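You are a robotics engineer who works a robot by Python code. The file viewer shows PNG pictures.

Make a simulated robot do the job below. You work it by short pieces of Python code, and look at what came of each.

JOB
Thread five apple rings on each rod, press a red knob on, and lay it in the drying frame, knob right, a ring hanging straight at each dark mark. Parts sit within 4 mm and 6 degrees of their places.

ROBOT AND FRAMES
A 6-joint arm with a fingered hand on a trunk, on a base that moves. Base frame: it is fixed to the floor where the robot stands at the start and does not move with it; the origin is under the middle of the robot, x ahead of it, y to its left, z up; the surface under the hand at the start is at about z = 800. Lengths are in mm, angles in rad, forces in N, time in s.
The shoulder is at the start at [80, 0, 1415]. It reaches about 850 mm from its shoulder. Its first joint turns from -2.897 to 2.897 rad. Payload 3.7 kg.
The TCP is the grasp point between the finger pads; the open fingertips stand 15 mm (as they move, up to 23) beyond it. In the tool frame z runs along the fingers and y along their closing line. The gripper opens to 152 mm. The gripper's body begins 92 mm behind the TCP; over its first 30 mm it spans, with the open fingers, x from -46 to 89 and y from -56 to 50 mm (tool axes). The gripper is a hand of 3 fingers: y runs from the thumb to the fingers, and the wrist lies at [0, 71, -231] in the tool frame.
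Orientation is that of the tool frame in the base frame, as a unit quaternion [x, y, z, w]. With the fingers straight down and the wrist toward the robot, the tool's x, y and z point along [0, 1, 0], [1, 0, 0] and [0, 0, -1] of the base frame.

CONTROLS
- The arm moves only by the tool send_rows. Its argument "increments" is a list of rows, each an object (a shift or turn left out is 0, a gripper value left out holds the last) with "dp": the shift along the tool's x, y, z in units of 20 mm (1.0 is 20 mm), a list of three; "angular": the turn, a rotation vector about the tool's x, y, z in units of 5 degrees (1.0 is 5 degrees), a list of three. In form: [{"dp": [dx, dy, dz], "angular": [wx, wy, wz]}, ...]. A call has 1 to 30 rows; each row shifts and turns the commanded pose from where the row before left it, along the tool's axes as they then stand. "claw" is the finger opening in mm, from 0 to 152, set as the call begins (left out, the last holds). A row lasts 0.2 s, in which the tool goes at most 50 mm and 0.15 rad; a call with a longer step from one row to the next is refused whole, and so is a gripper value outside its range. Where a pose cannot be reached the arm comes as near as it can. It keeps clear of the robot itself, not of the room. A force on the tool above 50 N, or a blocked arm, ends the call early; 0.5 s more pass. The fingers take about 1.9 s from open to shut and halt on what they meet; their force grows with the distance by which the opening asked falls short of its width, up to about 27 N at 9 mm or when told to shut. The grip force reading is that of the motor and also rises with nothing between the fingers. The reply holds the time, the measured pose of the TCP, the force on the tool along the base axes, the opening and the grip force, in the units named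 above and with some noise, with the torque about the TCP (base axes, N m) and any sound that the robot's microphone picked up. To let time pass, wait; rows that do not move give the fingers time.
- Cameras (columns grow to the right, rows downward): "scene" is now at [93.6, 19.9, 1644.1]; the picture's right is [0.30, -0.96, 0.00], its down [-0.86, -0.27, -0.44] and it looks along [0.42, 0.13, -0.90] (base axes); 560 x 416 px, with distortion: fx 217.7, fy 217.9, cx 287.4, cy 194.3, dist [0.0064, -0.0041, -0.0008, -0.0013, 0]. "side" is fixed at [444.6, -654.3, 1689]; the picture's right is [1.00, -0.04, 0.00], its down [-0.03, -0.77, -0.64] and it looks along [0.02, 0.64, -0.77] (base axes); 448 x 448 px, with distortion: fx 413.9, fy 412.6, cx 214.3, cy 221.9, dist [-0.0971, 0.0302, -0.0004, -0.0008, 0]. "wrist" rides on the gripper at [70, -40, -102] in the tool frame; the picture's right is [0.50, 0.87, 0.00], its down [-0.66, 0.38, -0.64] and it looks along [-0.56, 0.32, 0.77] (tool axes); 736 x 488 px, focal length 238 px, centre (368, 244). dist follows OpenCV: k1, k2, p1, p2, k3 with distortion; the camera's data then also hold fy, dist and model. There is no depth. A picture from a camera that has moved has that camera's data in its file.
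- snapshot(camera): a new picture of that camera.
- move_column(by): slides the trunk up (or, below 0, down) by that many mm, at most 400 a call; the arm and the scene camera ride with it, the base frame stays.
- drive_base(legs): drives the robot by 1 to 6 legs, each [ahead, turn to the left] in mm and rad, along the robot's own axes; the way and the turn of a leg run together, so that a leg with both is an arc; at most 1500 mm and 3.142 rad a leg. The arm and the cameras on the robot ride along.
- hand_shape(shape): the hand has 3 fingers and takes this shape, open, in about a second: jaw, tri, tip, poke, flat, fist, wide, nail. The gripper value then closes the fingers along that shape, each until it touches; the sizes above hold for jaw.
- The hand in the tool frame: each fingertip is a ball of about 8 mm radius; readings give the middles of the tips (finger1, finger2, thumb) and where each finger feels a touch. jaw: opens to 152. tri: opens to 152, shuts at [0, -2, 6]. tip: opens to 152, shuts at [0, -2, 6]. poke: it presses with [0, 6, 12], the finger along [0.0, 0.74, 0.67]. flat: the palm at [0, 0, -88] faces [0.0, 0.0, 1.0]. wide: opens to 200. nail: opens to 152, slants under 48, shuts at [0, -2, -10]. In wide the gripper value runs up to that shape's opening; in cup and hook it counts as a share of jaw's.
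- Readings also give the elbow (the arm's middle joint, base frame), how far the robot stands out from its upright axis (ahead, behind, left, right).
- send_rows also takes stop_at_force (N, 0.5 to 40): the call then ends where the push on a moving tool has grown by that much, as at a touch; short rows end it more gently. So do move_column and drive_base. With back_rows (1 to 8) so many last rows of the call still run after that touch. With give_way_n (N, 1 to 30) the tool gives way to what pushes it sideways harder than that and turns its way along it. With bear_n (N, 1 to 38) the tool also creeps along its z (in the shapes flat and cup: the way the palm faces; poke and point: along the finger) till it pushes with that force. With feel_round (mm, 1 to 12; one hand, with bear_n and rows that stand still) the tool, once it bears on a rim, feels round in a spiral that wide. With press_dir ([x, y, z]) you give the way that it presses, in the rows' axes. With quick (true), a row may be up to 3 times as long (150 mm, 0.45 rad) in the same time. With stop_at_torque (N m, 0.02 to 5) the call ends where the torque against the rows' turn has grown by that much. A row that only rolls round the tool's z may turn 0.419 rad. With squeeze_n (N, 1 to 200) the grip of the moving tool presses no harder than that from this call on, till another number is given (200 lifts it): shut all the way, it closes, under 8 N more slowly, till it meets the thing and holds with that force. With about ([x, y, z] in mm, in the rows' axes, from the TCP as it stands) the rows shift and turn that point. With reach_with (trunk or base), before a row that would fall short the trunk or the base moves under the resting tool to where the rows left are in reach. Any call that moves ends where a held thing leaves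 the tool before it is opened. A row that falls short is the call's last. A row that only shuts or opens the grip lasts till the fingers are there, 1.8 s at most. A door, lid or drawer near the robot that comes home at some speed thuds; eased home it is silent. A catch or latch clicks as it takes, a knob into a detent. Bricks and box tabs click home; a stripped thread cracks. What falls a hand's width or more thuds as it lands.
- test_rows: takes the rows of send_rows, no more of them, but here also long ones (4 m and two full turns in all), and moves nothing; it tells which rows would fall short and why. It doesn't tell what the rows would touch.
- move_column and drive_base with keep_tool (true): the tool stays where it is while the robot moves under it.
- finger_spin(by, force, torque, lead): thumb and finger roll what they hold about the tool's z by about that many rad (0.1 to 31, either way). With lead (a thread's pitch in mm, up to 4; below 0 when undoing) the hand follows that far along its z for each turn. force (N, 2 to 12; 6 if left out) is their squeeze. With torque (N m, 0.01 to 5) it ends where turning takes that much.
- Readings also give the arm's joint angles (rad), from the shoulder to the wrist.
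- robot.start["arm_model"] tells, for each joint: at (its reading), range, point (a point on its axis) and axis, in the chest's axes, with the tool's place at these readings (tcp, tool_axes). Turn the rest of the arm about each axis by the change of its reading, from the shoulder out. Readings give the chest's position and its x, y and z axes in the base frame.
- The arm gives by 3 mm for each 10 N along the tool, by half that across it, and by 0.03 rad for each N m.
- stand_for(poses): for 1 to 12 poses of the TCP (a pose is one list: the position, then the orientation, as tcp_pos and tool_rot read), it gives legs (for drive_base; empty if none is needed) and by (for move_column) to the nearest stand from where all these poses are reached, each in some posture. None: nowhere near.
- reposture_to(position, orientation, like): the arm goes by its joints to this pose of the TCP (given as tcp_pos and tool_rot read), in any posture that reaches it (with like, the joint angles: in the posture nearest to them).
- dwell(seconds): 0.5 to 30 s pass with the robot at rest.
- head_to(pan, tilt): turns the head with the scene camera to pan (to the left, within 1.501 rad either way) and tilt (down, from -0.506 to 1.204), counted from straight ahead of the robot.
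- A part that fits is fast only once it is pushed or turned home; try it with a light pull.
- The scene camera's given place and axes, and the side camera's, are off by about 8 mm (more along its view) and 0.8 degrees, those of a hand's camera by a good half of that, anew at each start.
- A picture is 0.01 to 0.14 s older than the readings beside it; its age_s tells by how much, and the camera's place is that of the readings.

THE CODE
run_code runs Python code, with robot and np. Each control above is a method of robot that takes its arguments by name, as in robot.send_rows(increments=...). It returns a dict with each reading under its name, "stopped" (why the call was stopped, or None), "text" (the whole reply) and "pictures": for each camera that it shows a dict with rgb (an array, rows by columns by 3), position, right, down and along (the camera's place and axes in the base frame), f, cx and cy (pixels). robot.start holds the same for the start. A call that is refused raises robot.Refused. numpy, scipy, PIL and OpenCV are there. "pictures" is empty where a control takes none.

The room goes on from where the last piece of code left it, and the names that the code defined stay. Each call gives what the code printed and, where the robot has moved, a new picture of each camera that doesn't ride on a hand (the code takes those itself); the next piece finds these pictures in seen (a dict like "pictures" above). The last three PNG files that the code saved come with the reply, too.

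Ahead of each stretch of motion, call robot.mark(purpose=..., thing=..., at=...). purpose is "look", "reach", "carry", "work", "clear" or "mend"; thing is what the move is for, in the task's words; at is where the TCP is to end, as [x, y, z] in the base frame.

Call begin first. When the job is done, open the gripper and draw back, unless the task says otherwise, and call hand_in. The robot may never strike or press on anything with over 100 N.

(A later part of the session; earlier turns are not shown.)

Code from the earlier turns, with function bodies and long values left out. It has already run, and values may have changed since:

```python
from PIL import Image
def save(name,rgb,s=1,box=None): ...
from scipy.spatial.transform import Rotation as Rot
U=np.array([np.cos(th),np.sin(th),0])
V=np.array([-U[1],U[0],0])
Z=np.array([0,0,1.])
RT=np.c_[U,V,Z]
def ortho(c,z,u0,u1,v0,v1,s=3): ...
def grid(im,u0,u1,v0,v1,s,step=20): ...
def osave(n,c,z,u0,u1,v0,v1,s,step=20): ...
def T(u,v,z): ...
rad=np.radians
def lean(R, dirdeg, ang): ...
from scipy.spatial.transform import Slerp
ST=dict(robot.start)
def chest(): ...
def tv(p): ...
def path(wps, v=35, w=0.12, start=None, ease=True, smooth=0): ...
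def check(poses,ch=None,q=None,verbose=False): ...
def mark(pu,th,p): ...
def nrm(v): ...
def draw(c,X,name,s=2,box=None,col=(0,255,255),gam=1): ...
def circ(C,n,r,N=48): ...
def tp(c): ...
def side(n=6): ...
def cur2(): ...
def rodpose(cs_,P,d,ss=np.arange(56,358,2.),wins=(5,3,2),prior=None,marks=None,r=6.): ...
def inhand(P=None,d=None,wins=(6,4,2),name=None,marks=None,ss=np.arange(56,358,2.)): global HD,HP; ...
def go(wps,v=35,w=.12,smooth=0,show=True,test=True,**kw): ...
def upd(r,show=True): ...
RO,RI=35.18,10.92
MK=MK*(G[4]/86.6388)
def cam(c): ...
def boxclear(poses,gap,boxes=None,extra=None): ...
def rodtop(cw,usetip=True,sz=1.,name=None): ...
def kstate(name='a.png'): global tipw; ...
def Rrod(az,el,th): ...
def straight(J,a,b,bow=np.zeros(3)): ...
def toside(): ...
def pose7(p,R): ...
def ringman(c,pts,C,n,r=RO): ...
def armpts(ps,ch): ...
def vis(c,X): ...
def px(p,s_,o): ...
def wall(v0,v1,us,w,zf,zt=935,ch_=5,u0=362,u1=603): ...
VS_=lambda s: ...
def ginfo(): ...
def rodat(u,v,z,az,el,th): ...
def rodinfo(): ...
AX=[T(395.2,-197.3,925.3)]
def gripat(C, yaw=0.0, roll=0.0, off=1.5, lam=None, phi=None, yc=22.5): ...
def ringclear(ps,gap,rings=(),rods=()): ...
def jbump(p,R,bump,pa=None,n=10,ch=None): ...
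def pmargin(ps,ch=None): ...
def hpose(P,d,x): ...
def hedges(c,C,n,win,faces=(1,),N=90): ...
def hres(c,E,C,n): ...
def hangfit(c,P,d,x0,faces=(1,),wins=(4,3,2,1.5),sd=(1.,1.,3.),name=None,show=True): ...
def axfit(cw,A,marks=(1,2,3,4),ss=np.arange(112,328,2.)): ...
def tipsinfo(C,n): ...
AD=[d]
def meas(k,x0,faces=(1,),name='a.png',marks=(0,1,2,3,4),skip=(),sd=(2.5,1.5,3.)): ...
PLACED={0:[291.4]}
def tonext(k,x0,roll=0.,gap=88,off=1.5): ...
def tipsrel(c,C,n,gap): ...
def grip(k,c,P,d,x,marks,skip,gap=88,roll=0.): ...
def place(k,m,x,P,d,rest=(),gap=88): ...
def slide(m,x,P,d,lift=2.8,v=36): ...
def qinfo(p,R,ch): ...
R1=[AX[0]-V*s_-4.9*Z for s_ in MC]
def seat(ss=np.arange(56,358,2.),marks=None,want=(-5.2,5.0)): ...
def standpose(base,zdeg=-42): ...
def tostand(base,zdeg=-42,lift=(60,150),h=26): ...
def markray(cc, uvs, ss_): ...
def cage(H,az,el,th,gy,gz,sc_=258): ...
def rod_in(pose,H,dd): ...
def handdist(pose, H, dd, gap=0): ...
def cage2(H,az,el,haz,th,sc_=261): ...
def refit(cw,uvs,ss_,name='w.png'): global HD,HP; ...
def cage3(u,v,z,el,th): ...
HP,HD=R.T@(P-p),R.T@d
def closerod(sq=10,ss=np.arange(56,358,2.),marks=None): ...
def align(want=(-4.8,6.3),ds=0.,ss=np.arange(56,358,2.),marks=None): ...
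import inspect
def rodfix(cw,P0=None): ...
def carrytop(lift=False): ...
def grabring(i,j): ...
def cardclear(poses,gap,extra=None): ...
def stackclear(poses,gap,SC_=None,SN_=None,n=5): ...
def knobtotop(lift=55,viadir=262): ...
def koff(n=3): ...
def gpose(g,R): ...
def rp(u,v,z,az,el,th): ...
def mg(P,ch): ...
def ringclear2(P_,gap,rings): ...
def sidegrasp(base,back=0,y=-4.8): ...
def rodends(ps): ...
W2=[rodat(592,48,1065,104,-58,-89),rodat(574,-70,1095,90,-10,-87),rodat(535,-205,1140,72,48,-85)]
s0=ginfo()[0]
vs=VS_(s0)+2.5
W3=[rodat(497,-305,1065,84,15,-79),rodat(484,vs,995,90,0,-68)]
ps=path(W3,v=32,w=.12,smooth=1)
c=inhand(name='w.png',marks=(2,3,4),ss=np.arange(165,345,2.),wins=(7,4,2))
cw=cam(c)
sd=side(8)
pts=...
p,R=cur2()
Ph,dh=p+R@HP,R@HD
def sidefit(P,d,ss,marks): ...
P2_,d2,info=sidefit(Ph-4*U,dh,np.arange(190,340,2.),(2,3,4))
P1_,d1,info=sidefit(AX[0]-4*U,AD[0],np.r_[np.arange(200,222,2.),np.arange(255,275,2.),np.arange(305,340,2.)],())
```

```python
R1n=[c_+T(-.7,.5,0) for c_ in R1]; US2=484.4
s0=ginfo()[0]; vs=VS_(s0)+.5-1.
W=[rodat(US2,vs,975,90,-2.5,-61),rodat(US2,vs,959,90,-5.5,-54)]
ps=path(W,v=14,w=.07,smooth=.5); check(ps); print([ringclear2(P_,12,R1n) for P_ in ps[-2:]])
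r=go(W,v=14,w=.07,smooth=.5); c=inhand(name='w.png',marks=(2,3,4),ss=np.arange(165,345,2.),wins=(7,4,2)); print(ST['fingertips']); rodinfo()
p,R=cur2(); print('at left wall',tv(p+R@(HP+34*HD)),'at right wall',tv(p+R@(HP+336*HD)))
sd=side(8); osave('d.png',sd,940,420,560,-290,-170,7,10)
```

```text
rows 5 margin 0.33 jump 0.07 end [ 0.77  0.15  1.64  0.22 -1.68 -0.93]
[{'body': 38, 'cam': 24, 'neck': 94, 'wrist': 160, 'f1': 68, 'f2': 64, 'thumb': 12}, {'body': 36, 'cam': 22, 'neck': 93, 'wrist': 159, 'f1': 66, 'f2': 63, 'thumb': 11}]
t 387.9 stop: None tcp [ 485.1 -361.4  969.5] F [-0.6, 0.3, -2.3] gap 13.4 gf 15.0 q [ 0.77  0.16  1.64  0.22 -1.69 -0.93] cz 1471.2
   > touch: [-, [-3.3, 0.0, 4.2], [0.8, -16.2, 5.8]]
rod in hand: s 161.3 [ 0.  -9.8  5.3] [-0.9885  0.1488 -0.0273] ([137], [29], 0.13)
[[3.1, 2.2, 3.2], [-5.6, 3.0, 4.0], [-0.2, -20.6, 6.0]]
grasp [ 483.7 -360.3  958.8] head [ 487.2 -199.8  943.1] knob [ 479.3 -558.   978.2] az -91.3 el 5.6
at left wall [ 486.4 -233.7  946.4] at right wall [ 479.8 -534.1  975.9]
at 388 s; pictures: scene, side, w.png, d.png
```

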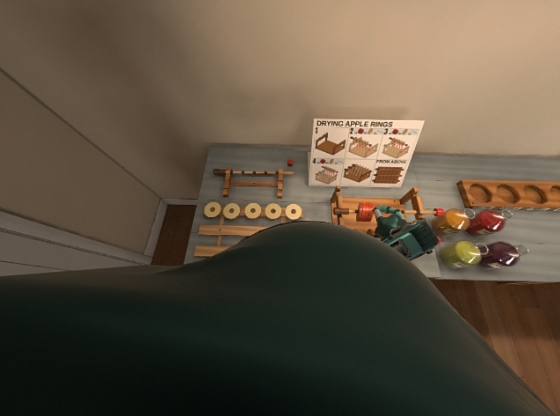

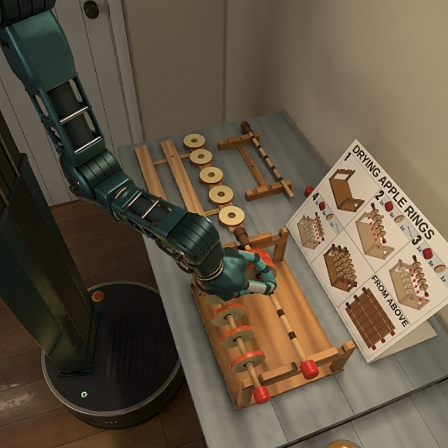

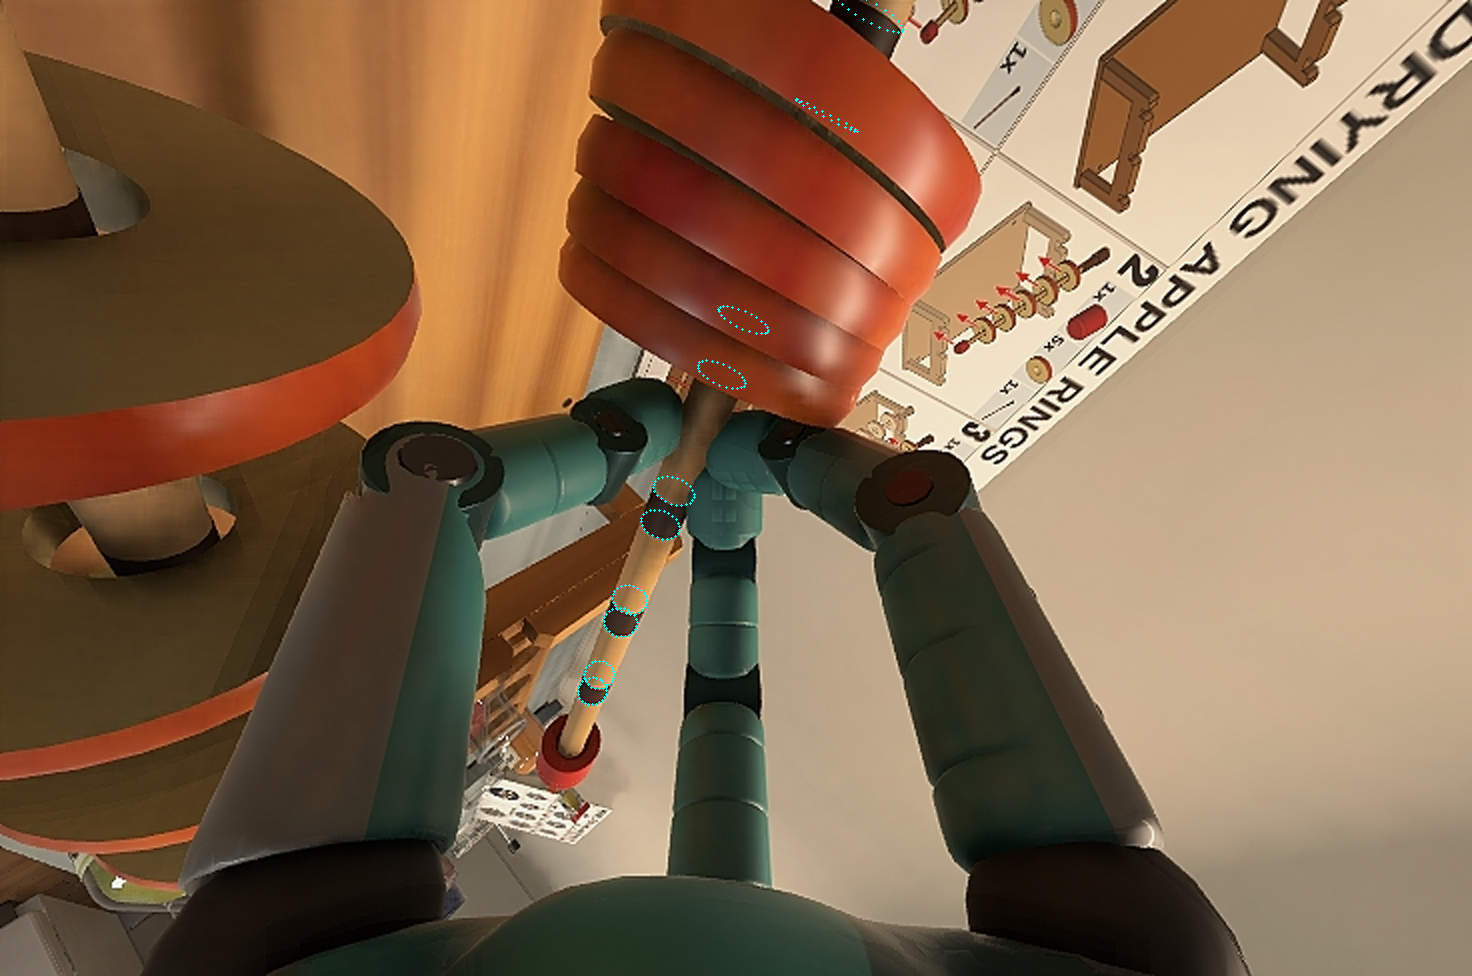

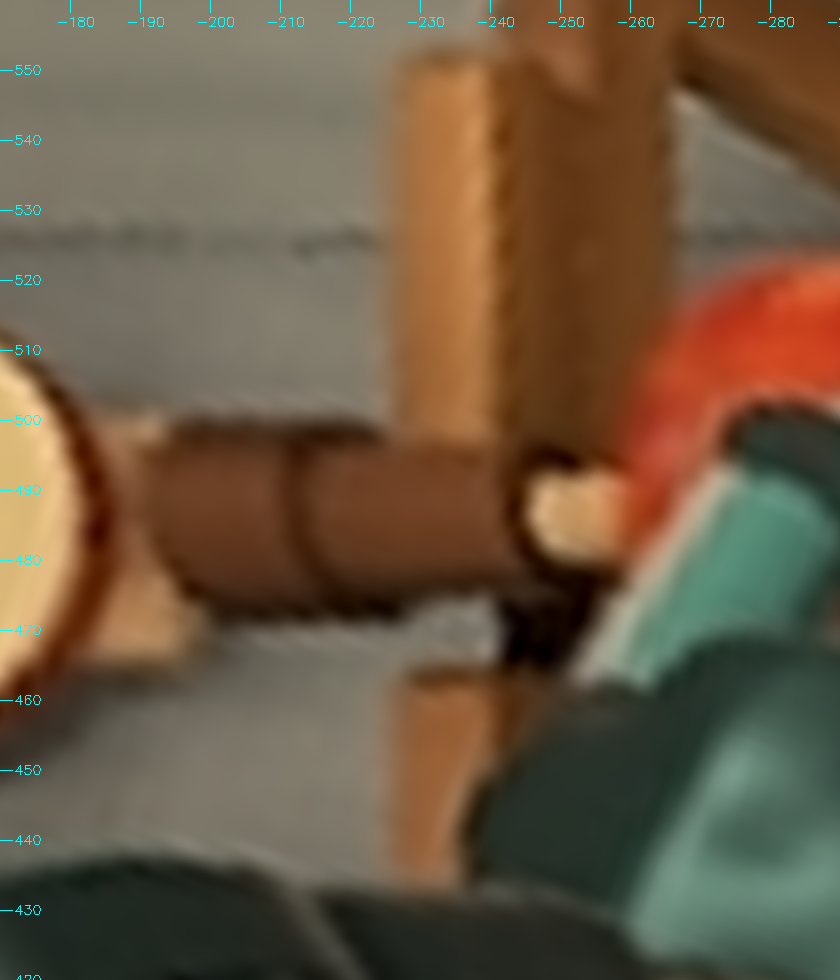

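```python
def sleeveat(u,z,el,th,dv=0,az=90):
    s0,g,Q=ginfo(); R=Rrod(az,el,th)@Q.T; return T(u,VS_(34)+dv,z)-R@(HP+34*HD),R
W=[sleeveat(483.3,937,-6.3,-52.5,-.3),sleeveat(483.8,925.5,-6.8,-49,-.3),sleeveat(484.4,924.5,-3.3,-44,-.3)]
ps=path(W,v=8,w=.05,smooth=.4); check(ps); rc=[ringclear2(P_,12,R1n) for P_ in ps]; print(min(x['cam'] for x in rc),min(x['thumb'] for x in rc))
r=go(W,v=8,w=.05,smooth=.4); c=inhand(name='w.png',marks=(2,3,4),ss=np.arange(165,345,2.),wins=(7,4,2)); print(ST['fingertips']); rodinfo()
p,R=cur2(); print('at left wall',tv(p+R@(HP+34*HD)),'at right wall',tv(p+R@(HP+336*HD)))
sd=side(8); a=grid(ortho(sd,930,440,530,-270,-180,6),440,530,-270,-180,6,10); b=grid(ortho(sd,936,440,530,-590,-500,6),440,530,-590,-500,6,10); Image.fromarray(np.hstack([a,b])).save('d.png')
```

```text
rows 6 margin 0.26 jump 0.04 end [ 0.7   0.23  1.51  0.1  -1.75 -0.88]
11 6
t 389.6 stop: None tcp [ 489.  -360.1  941.5] F [-0.3, -0.8, -2.1] gap 13.2 gf 15.1 q [ 0.7   0.23  1.51  0.09 -1.74 -0.88] cz 1471.2
   > touch: [[0.9, -1.4, 3.8], [-4.7, -0.1, 3.6], [1.2, -16.2, 6.0]]
rod in hand: s 161.7 [ 0.  -9.8  4.8] [-0.99    0.1411 -0.0067] ([132], [30], 0.13)
[[3.1, 2.2, 3.2], [-5.6, 3.0, 4.0], [-0.2, -20.6, 6.0]]
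grasp [ 485.4 -358.2  931.8] head [ 483.6 -196.6  924.8] knob [ 487.6 -556.2  940.4] az -89.4 el 2.5
at left wall [ 484.  -230.6  926.3] at right wall [ 487.3 -532.3  939.4]
at 390 s; pictures: scene, side, w.png, d.png
```

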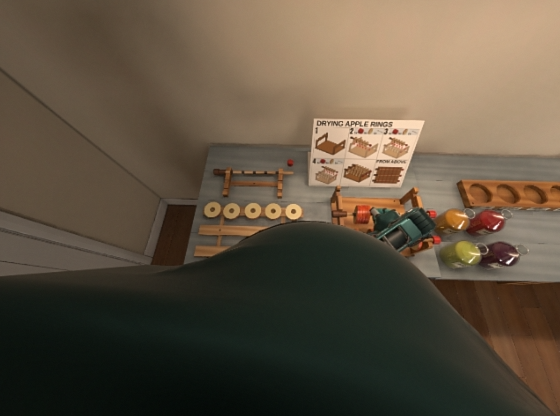

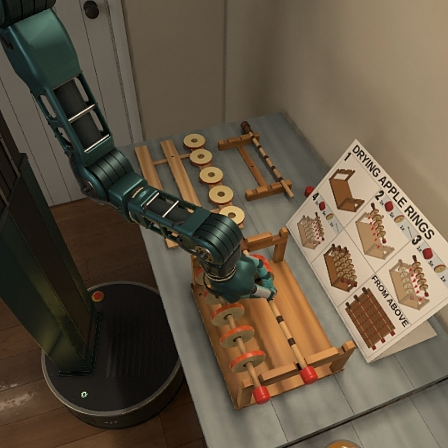

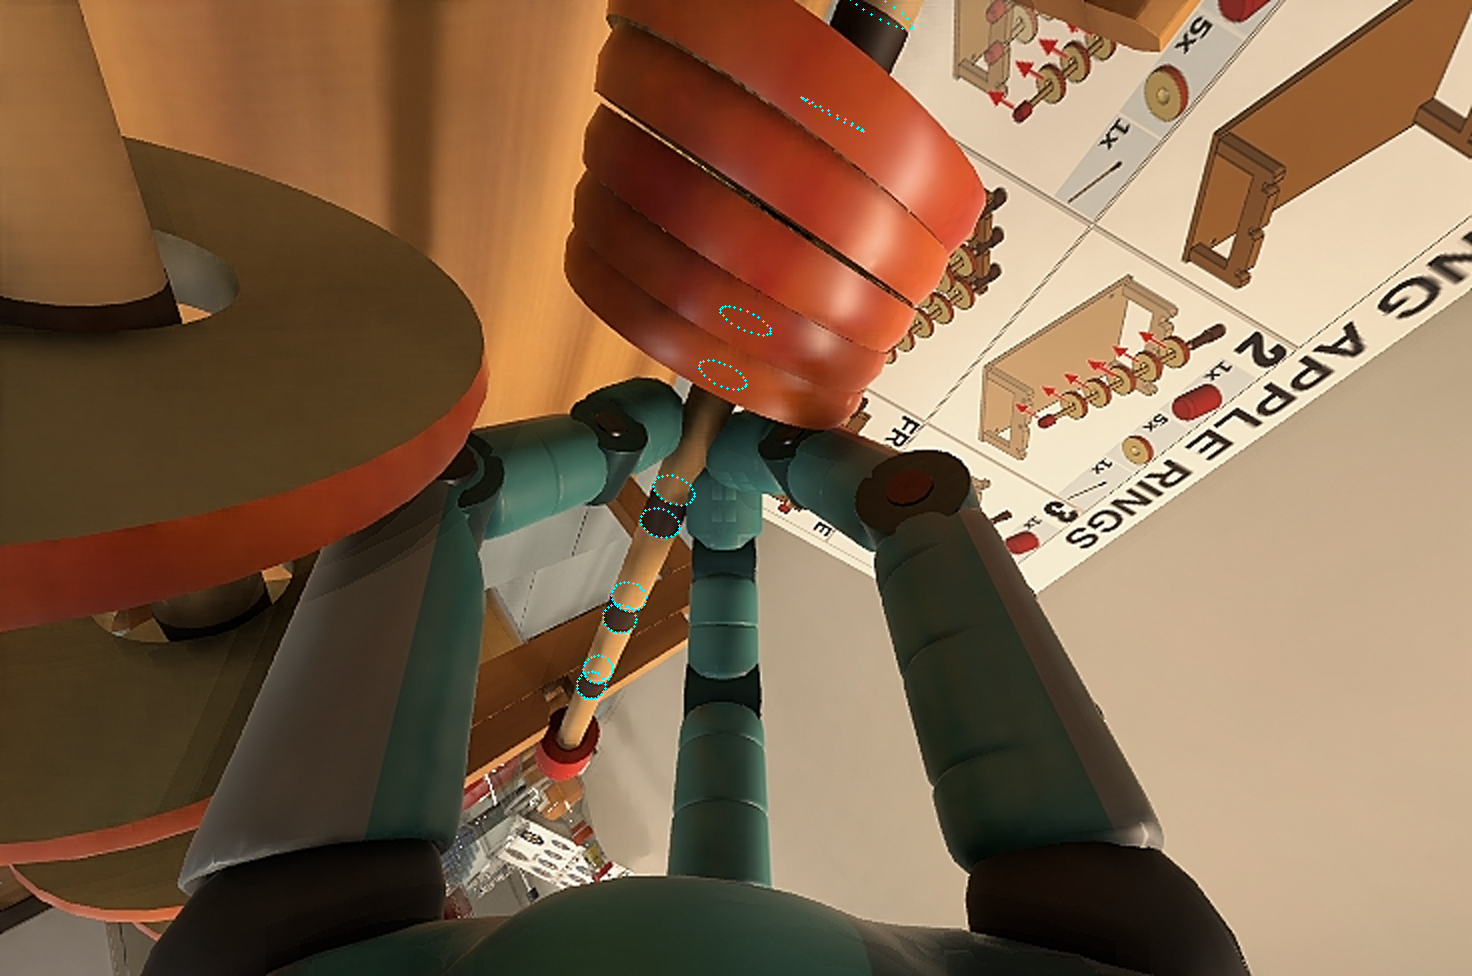

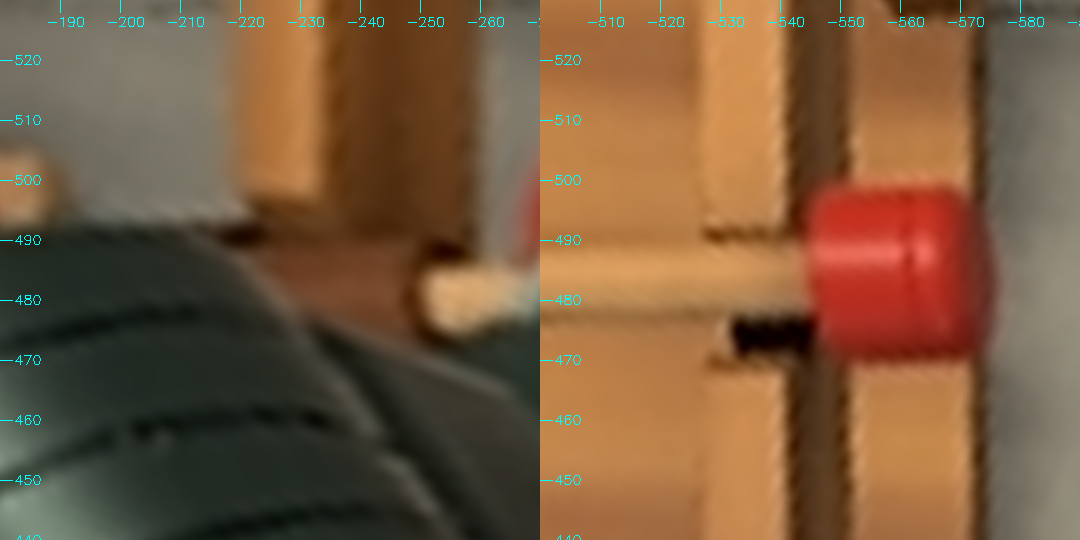

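```python
W=[sleeveat(484.0,925.8,-1.9,-43,-.3,89.9),sleeveat(484.0,924.6,0.1,-42,-.3,89.9)]
ps=path(W,v=2.5,w=.02); rc=[ringclear2(P_,12,R1n) for P_ in ps]; print(len(ps),min(x['cam'] for x in rc),min(x['thumb'] for x in rc))
r=go(W,v=2.5,w=.02,stop_at_force=3); c=inhand(name='w.png',marks=(2,3,4),ss=np.arange(165,345,2.),wins=(7,4,2)); print(ST['fingertips']); rodinfo()
p,R=cur2(); print('at left wall',tv(p+R@(HP+34*HD)),'at right wall',tv(p+R@(HP+336*HD)))
sd=side(8); a=grid(ortho(sd,930,440,530,-270,-180,6),440,530,-270,-180,6,10); b=grid(ortho(sd,930,440,530,-590,-500,6),440,530,-590,-500,6,10); Image.fromarray(np.hstack([a,b])).save('d.png')
```

```text
5 13 7
t 391.1 stop: None tcp [ 487.  -359.6  934.4] F [-1.0, 0.6, 0.6] gap 13.2 gf 14.9 q [ 0.7   0.26  1.45  0.09 -1.77 -0.86] cz 1471.3
   > touch: [[1.0, -0.3, 4.3], [-3.3, 0.2, 4.2], [0.7, -14.8, 6.2]]
rod in hand: s 162.1 [ 0.  -9.8  4.4] [-9.893e-01  1.460e-01  8.000e-04] ([126], [30], 0.11)
[[3.1, 2.2, 3.2], [-5.6, 3.0, 4.0], [-0.2, -20.6, 6.0]]
grasp [ 482.9 -358.3  925.3] head [ 481.9 -196.3  925.9] knob [ 484.2 -556.2  924.7] az -89.6 el -0.2
at left wall [ 482.1 -230.3  925.8] at right wall [ 484.1 -532.2  924.7]
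at 391 s; pictures: scene, side, w.png, d.png
```

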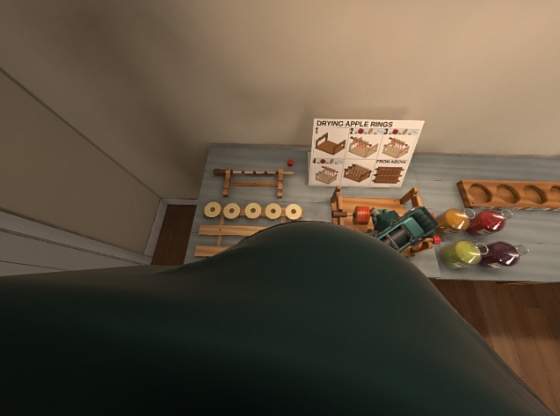

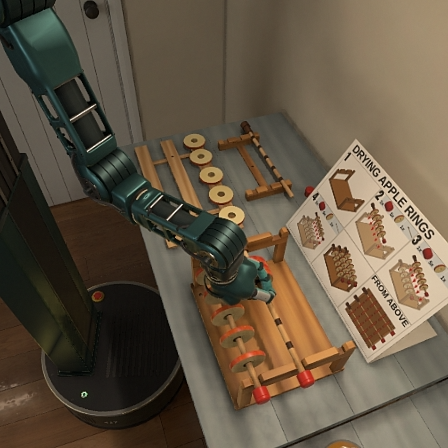

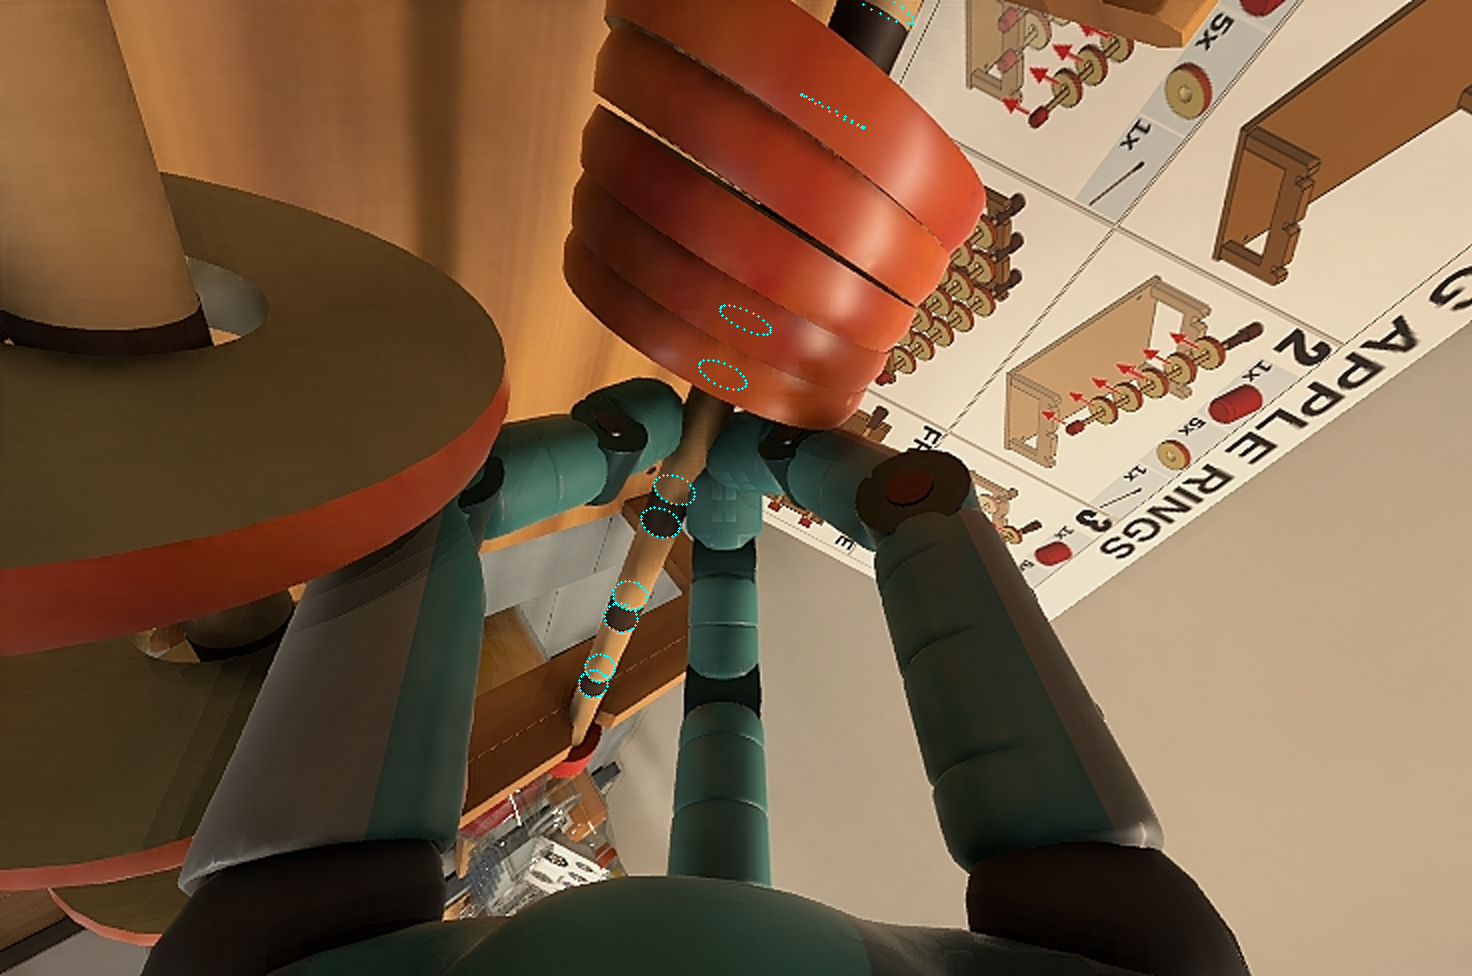

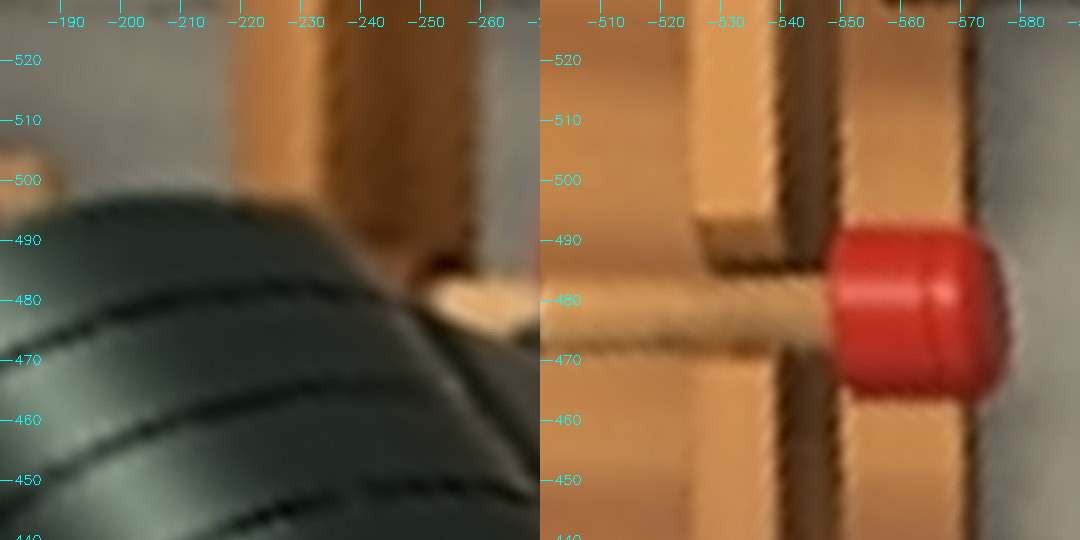

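```python
p,R=cur2(); A0=AX[0]+T(-.7,.5,0); A1=p+R@HP
dp=R@np.array([0,-2.2,0])-4.5*V; back=np.cos(rad(27))*Z-np.sin(rad(27))*U
ps=[(p+dp+back*t,R) for t in(0,4,8,12,16,20,26,34,44)]
print(ringclear(ps,32,R1n),ringclear(ps,32,(),[A0]),ringclear(ps,32,(),[A1]),ringclear([(p,R)],13,(),[A0]),ringclear([(p,R)],13,(),[A1]))
mark('clear','second rod',ps[-1][0])
r=upd(robot.send_rows(increments=[{},{},{'dp':(R.T@dp/40).tolist()},{'dp':(R.T@dp/40).tolist()},{}],claw=32,squeeze_n=200))
c=inhand(HP-R.T@dp,HD,name='w.png',marks=(2,3,4),ss=np.arange(165,325,2.),wins=(7,4,2)); print(ST['fingertips']); rodinfo()
```

```text
[6, 6, 7, 7, 7, 7, 7, 8, 11] [10, 9, 8, 8, 9, 10, 12, 17, 24] [0, -2, -2, -1, 1, 3, 8, 14, 23] [15] [-11]
t 393.1 stop: None tcp [ 485.6 -365.6  934. ] F [0.5, 0.1, -0.5] gap 32.3 gf 0.1 q [ 0.7   0.27  1.43  0.09 -1.76 -0.87] cz 1471.2
rod in hand: s 166.7 [ 0.  -8.3  4.8] [-9.890e-01  1.476e-01 -5.000e-04] ([123], [30], 0.14)
[[21.1, 11.7, 5.0], [-20.4, 12.5, 5.9], [-0.1, -24.1, 5.9]]
grasp [ 483.2 -364.3  925.8] head [ 482.5 -197.6  926.1] knob [ 483.9 -557.6  925.5] az -89.8 el -0.1
at 393 s; pictures: scene, side, w.png
```

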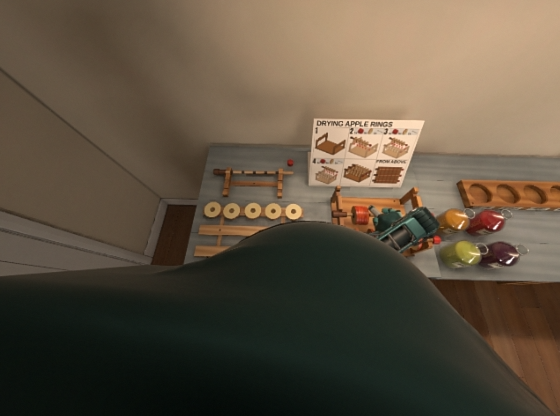

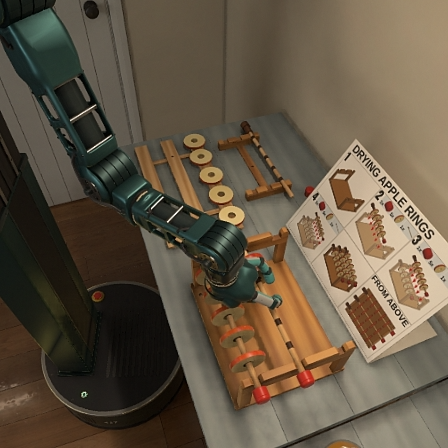

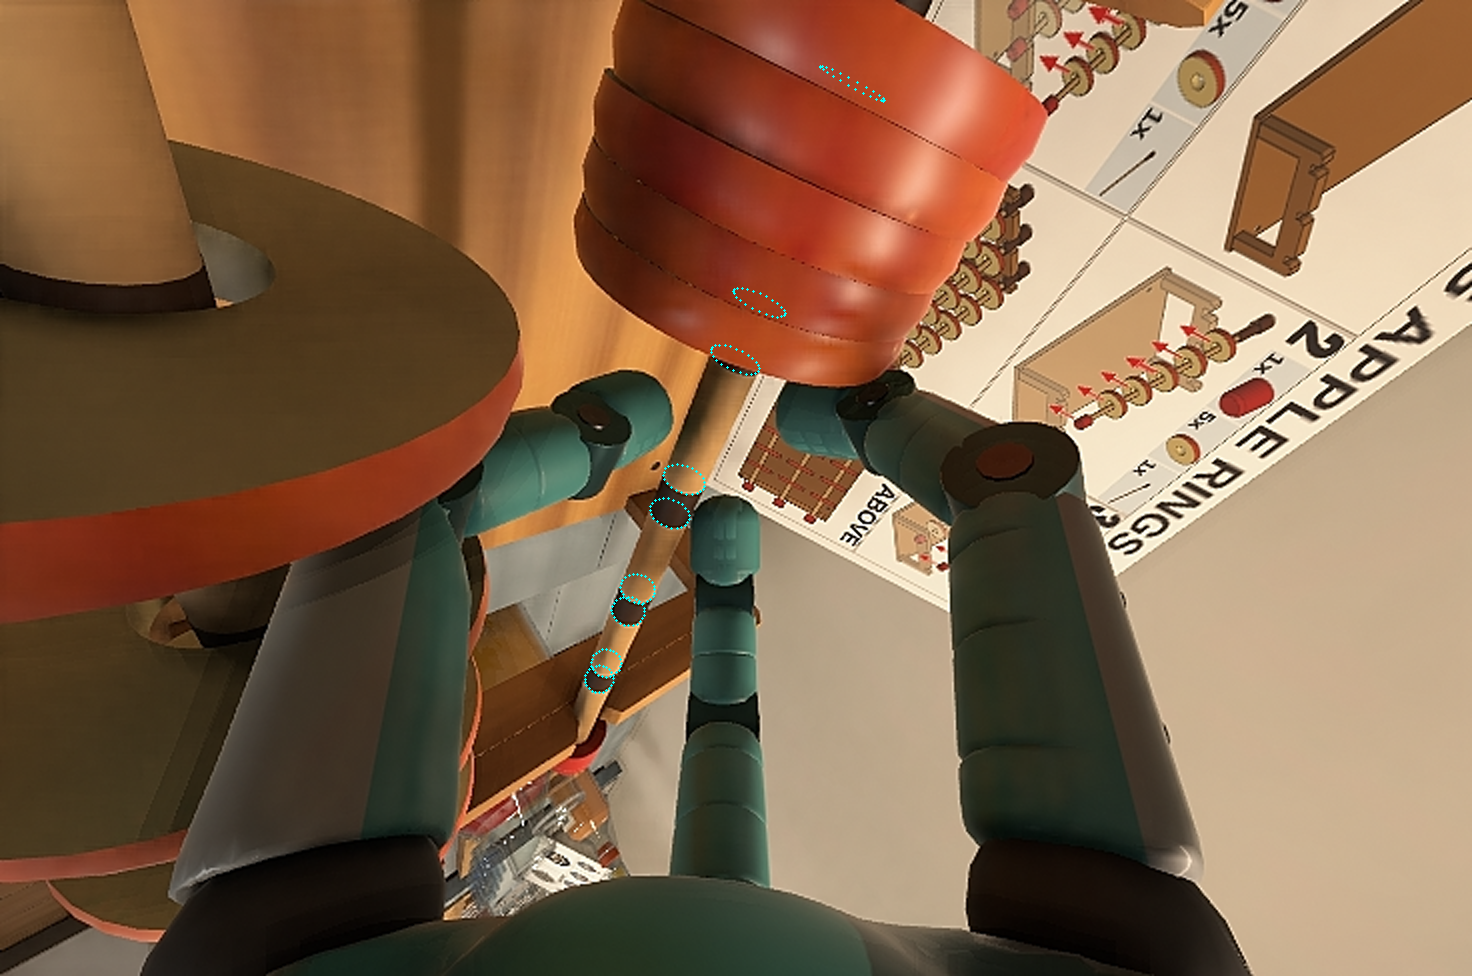

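```python
p,R=cur2(); AX=AX[:1]+[T(483.,-197.6,925.5)]; AD=AD[:1]+[-V.copy()]; PLACED[1]=[]
cw=cam(c); P,d=tp(c)[0]+tp(c)[1]@HP,tp(c)[1]@HD
sd=side(6)
draw(cw,np.concatenate([circ(hpose(P,d,[s_,0,-4.9,0,0])[0],d,RO,80) for s_ in(135,126,90)]),'a.png',2,(250,0,560,250))
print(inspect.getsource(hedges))
x0=[130.5,0,-4.9,0,0]
for roll in(4,8,12):
  for gap in(84,88):
    ps=[(lambda g:(g[0],g[1]))(gripat(hpose(AX[1],AD[1],[s_,0,-4.9,0,0])[0],0,roll)) for s_ in np.arange(80,300,4.)]
    rc=[ringclear2(P_,gap,R1n) for P_ in ps]; print(roll,gap,{k:min(x[k] for x in rc) for k in rc[0]},min(boxclear(ps,gap)),min(cardclear(ps,gap)))
```

```text
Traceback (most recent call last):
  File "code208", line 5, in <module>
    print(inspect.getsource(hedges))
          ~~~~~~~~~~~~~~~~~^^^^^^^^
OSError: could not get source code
at 393 s; pictures: a.png
```

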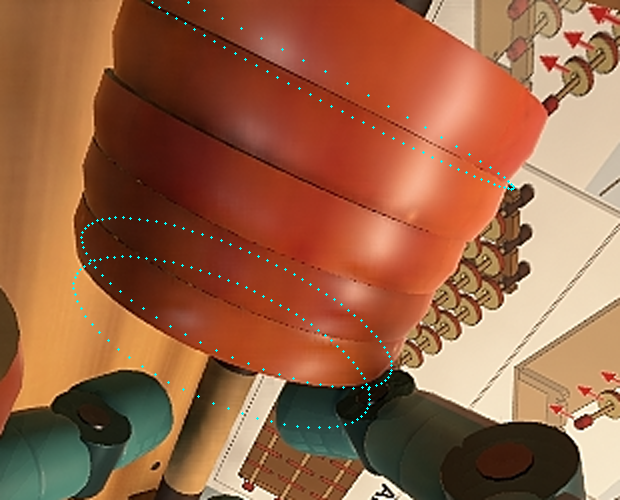

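```python
for roll in(4,8,12):
  for gap in(84,88):
    ps=[gripat(hpose(AX[1],AD[1],[s_,0,-4.9,0,0])[0],0,roll) for s_ in np.arange(80,300,4.)]
    rc=[ringclear2(P_,gap,R1n) for P_ in ps]; print(roll,gap,{k:min(x[k] for x in rc) for k in rc[0]},min(boxclear(ps,gap)),min(cardclear(ps,gap)))
x0=[121.5,0,-4.9,0,0]; ST2=[hpose(AX[1],AD[1],[121.5-9*i,0,-4.9,0,0])[0] for i in range(5)]
g=gripat(ST2[0],0,8); p,R=cur2(); back=np.cos(rad(39))*Z-np.sin(rad(39))*U
w1=(p+18*back,R); w2=(p+18*back+40*nrm(Z-.3*U)-4*V,R); pre=(g[0]-22*V+45*Z,g[1]); Rm=Slerp([0,1],Rot.from_matrix([R,g[1]]))(.5).as_matrix()
w3=((w2[0]+pre[0])/2+22*Z,Rm)
ps=path([w1,w2],v=18); print('out',ringclear(ps,32,R1n+ST2),ringclear(ps,32,(),[A0,AX[1]]))
ps=path([w3,pre],v=40,w=.147,smooth=1,start=w2); print(pmargin(ps),len(ps),ringclear(ps,86,R1n+ST2,[A0,AX[1]]),ringclear(ps,32,R1n+ST2,[A0,AX[1]]),boxclear(ps,86),sep='\n'); print([tv(a).round().astype(int).tolist() for a,_ in ps])
```

```text
4 84 {'body': 78, 'cam': 91, 'neck': 108, 'wrist': 121, 'f1': 3, 'f2': 88, 'thumb': 63} 13 170
4 88 {'body': 78, 'cam': 91, 'neck': 108, 'wrist': 121, 'f1': 2, 'f2': 90, 'thumb': 64} 12 168
8 84 {'body': 83, 'cam': 97, 'neck': 113, 'wrist': 126, 'f1': 7, 'f2': 88, 'thumb': 66} 11 167
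8 88 {'body': 83, 'cam': 97, 'neck': 113, 'wrist': 126, 'f1': 5, 'f2': 90, 'thumb': 67} 10 165
12 84 {'body': 88, 'cam': 103, 'neck': 118, 'wrist': 131, 'f1': 9, 'f2': 89, 'thumb': 69} 8 164
12 88 {'body': 88, 'cam': 103, 'neck': 118, 'wrist': 131, 'f1': 8, 'f2': 90, 'thumb': 70} 8 162
out [5, 5, 6, 12, 17] [0, 7, 17, 30, 37]
(0.01, 0.11)
16
[4, 5, 10, 17, 24, 33, 36, 36, 35, 32, 31, 30, 31, 32, 31, 28]
[20, 26, 33, 36, 37, 39, 41, 42, 41, 39, 37, 36, 35, 35, 34, 32]
[101, 97, 94, 92, 90, 89, 89, 89, 89, 88, 88, 88, 90, 92, 92, 87]
[[464, -369, 989], [466, -368, 993], [467, -368, 996], [469, -367, 1000], [470, -366, 1004], [472, -365, 1008], [474, -364, 1011], [475, -364, 1013], [477, -363, 1013], [479, -362, 1011], [480, -361, 1008], [482, -361, 1006], [484, -360, 1004], [485, -359, 1002], [487, -358, 1000], [488, -358, 999]]
at 393 s; pictures: none, as the robot has not moved
```

```python
ROLL=9; GAP=86
g=gripat(ST2[0],0,ROLL); pre=(g[0]-20*V+34*Z,g[1]); w2=(p+18*back+44*nrm(Z-.2*U)-6*V,R)
best=None
for ld in(120,150,180):
  for la in(0,8,14):
    w3=((w2[0]+pre[0])/2+22*Z,lean(Rm,ld,la)); ps=path([w3,pre,g],v=40,w=.147,smooth=1,start=w2); m=pmargin(ps); rc=ringclear(ps,GAP,R1n,[A0,AX[1]]); rc2=ringclear(ps[:-2],GAP,ST2)
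    print(ld,la,m,len(ps),min(rc[2:]),min(rc2),min(boxclear(ps,GAP)))
```

```text
120 0 (0.0, 0.11) 17 8 21 42
120 8 (0.02, 0.12) 17 8 21 42
120 14 (0.03, 0.11) 18 8 18 42
150 0 (0.0, 0.11) 17 8 21 42
150 8 (0.02, 0.11) 17 8 21 42
150 14 (0.03, 0.1) 18 8 19 42
180 0 (0.0, 0.11) 17 8 21 42
180 8 (0.02, 0.11) 17 8 22 42
180 14 (0.03, 0.09) 18 8 21 42
at 393 s; pictures: none, as the robot has not moved
```

```python
w3=((w2[0]+pre[0])/2+22*Z,Rm); ps=path([w3,pre,g],v=40,w=.147,smooth=1,start=w2); check([w2]+ps,verbose=True)
```

```text
[ 466.  -371.5  992.1] [ 0.76  0.27  1.65  0.1  -1.98 -0.9 ]
[ 466.8 -371.   993.4] [ 0.73  0.29  1.65  0.04 -1.99 -0.95]
[ 468.3 -370.   996. ] [ 0.68  0.31  1.66 -0.07 -2.   -1.04]
[ 469.7 -368.9  998.7] [ 0.63  0.32  1.66 -0.18 -2.01 -1.14]
[ 471.2 -367.9 1001.3] [ 0.57  0.34  1.66 -0.29 -2.   -1.23]
[ 472.7 -366.8 1004. ] [ 0.52  0.35  1.67 -0.4  -1.98 -1.33]
[ 474.2 -365.8 1006.6] [ 0.47  0.35  1.66 -0.51 -1.95 -1.42]
[ 475.7 -364.7 1009.2] [ 0.41  0.35  1.66 -0.61 -1.92 -1.51]
[ 477.2 -363.7 1010.1] [ 0.36  0.35  1.66 -0.7  -1.87 -1.59]
[ 478.6 -362.6 1008.5] [ 0.31  0.34  1.64 -0.78 -1.81 -1.66]
[ 480.1 -361.6 1005.3] [ 0.26  0.32  1.62 -0.86 -1.74 -1.71]
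[ 481.6 -360.6 1002. ] [ 0.21  0.3   1.6  -0.94 -1.67 -1.76]
[ 483.1 -359.5  998.8] [ 0.17  0.28  1.58 -1.01 -1.6  -1.81]
[ 484.5 -358.5  995.6] [ 0.13  0.26  1.55 -1.08 -1.53 -1.85]
[ 486.  -357.5  992.4] [ 0.09  0.23  1.53 -1.15 -1.45 -1.88]
[ 487.4 -354.7  986.4] [ 0.06  0.2   1.5  -1.22 -1.38 -1.9 ]
[ 488.2 -345.9  970.5] [ 0.02  0.18  1.44 -1.27 -1.34 -1.86]
[ 488.2 -335.9  953.6] [-0.01  0.18  1.38 -1.29 -1.34 -1.79]
rows 18 margin 0.0 jump 0.22 end [-0.01  0.18  1.38 -1.29 -1.34 -1.79]
at 393 s; pictures: none, as the robot has not moved
```

```python
w1=(p+18*back,R); w2=(p+18*back+42*nrm(Z-.15*U)-6*V,lean(R,160,8))
w3=((w2[0]+pre[0])/2+20*Z,lean(Rm,140,10))
pa=path([w1,w2],v=18); print(pmargin(pa),ringclear(pa,32,R1n+ST2),ringclear(pa,32,(),[A0,AX[1]]))
ps=path([w3,pre,g],v=40,w=.147,smooth=1,start=w2); print(pmargin(ps),ringclear(ps,GAP,R1n,[A0,AX[1]]),ringclear(ps,50,R1n,[A0,AX[1]]),ringclear(ps,GAP,ST2),sep='\n')
assert pmargin(ps)[0]>.08 and min(ringclear(pa,32,R1n+ST2))>3 and min(ringclear(ps,50,R1n,[A0,AX[1]])[:3])>8
r=go([w1,w2],v=18); mark('reach','apple ring',g[0]); r=go([w3,pre,g],v=40,w=.147,smooth=1,claw=GAP)
rest=[112.5,103.5,94.5,85.5]
c,P,d,x,inf=meas(1,[121.5,0,-4.9,0,0],(1,),marks=(2,3,4),skip=rest+[128],sd=(2.5,.6,1.5)); tipsrel(c,*hpose(P,d,x),GAP); save('w.png',c['rgb'],1.5)
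```

```text
(0.16, 0.07) [5, 5, 4, 9, 13] [0, 7, 15, 27, 33]
(0.13, 0.11)
[2, 3, 8, 14, 22, 29, 37, 45, 47, 45, 43, 38, 34, 31, 29, 25, 15, 8]
[12, 17, 24, 30, 36, 42, 48, 53, 51, 48, 46, 44, 43, 42, 42, 37, 24, 15]
[38, 39, 35, 32, 30, 27, 26, 24, 23, 20, 19, 18, 19, 20, 22, 21, 6, 1]
t 394.4 stop: None tcp [ 468.9 -371.2  987.1] F [0.1, -0.4, -0.5] gap 31.9 gf 0.1 q [ 0.8   0.21  1.68  0.18 -1.84 -0.93] cz 1471.2
t 398.5 stop: None tcp [ 489.  -336.1  954.2] F [0.4, 0.0, -1.0] gap 85.8 gf 0.0 q [-0.01  0.18  1.38 -1.29 -1.34 -1.79] cz 1471.2
rod [ 482.4 -198.   923.9] [ 0.002  -1.      0.0023] ([165], [30], 0.09)
ring s 121.2 lat -1.3 up -4.9 yaw 2.5 pitch 0.1 (36, 36, 0.11, [0.2, 0.2])
tips mid (along, lat, up) [-2.8  4.  15.5] skew -2.3
at 398 s; pictures: scene, side, a.png, w.png
```

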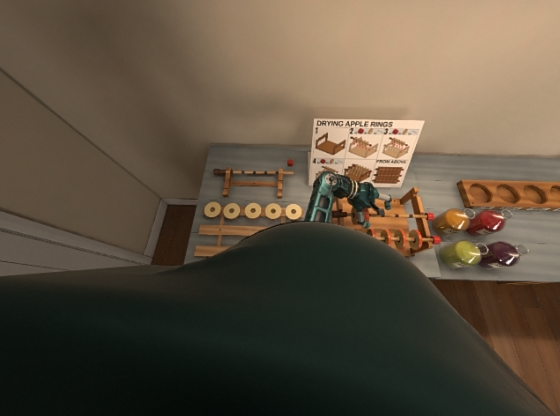

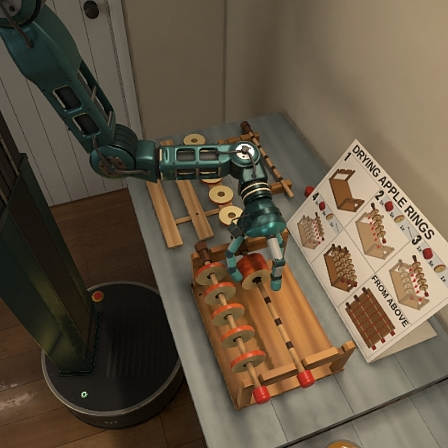

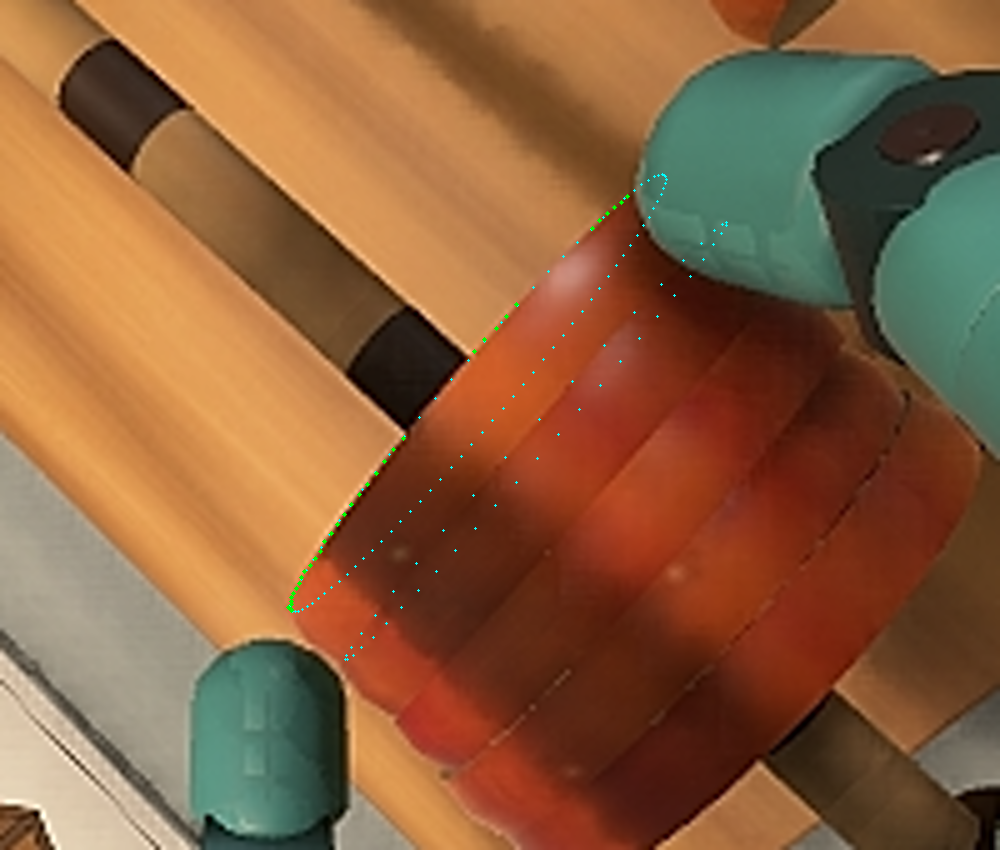

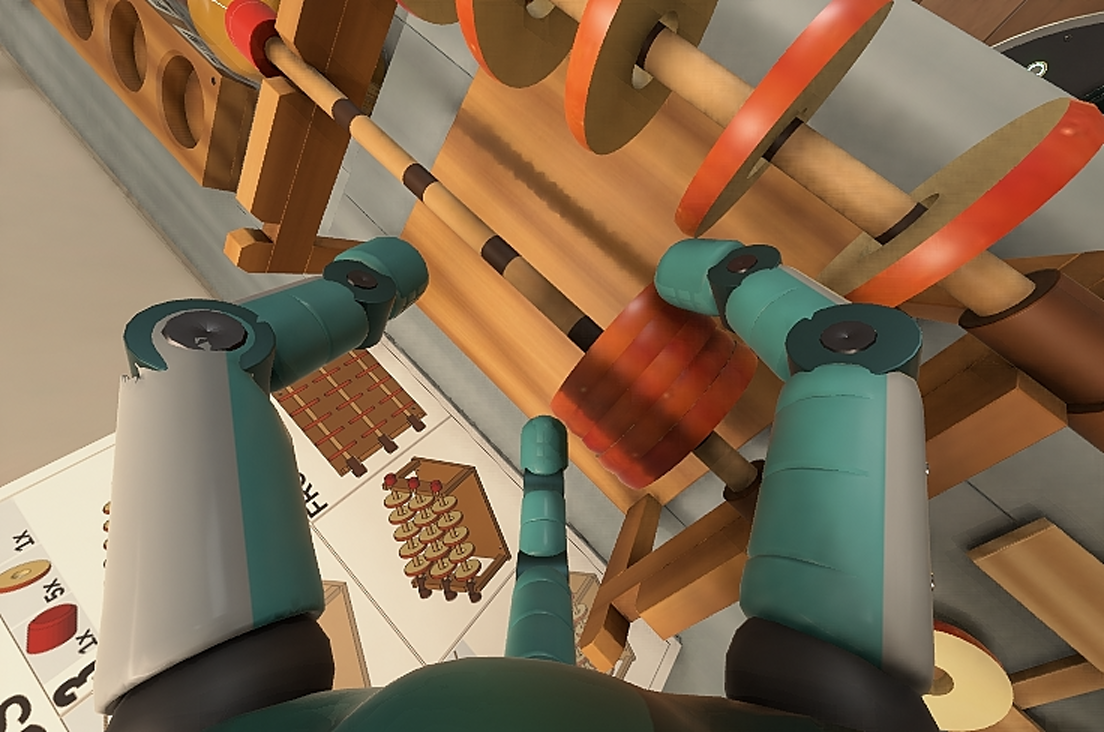

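```python
AX[1]=T(482.6,-197.9,924.6); AD[1]=nrm(T(.002,-1,.001))
c,P,d,x=grip(1,c,P,d,x,(2,3,4),rest+[128],GAP,ROLL)
```

```text
tips mid (along, lat, up) [-2.8  4.  15.5] skew -2.3
t 399.1 stop: None tcp [ 486.  -337.7  951.4] F [0.3, 0.1, -0.3] gap 85.8 gf 0.1 q [ 0.    0.17  1.38 -1.29 -1.33 -1.79] cz 1471.2
rod [ 482.9 -197.7  923.4] [-3.0e-04 -1.0e+00  2.4e-03] ([163], [30], 0.1)
ring s 121.2 lat 0.4 up -4.9 yaw 2.9 pitch 0.1 (33, 33, 0.06, [0.2, 0.3])
tips mid (along, lat, up) [ 0.6 -0.5 15.1] skew -2.7
t 404.3 stop: None tcp [ 486.3 -337.7  951.5] F [1.3, 0.2, -0.1] gap 71.4 gf 2.7 q [-0.    0.17  1.38 -1.29 -1.33 -1.79] cz 1471.2
   > mean force: [-0.01, -0.16, -0.28]
   > touch: [[31.6, 23.5, 7.0], [-33.7, 22.5, 7.5], -]
rod [ 483.3 -197.5  923.9] [-3.0e-04 -1.0e+00  1.6e-03] ([171], [30], 0.1)
ring s 122.3 lat 0.2 up -4.9 yaw 2.4 pitch 1.1 (24, 24, 0.09, [0.5, 0.3])
at 404 s; pictures: scene, side, a.png, b.png
```

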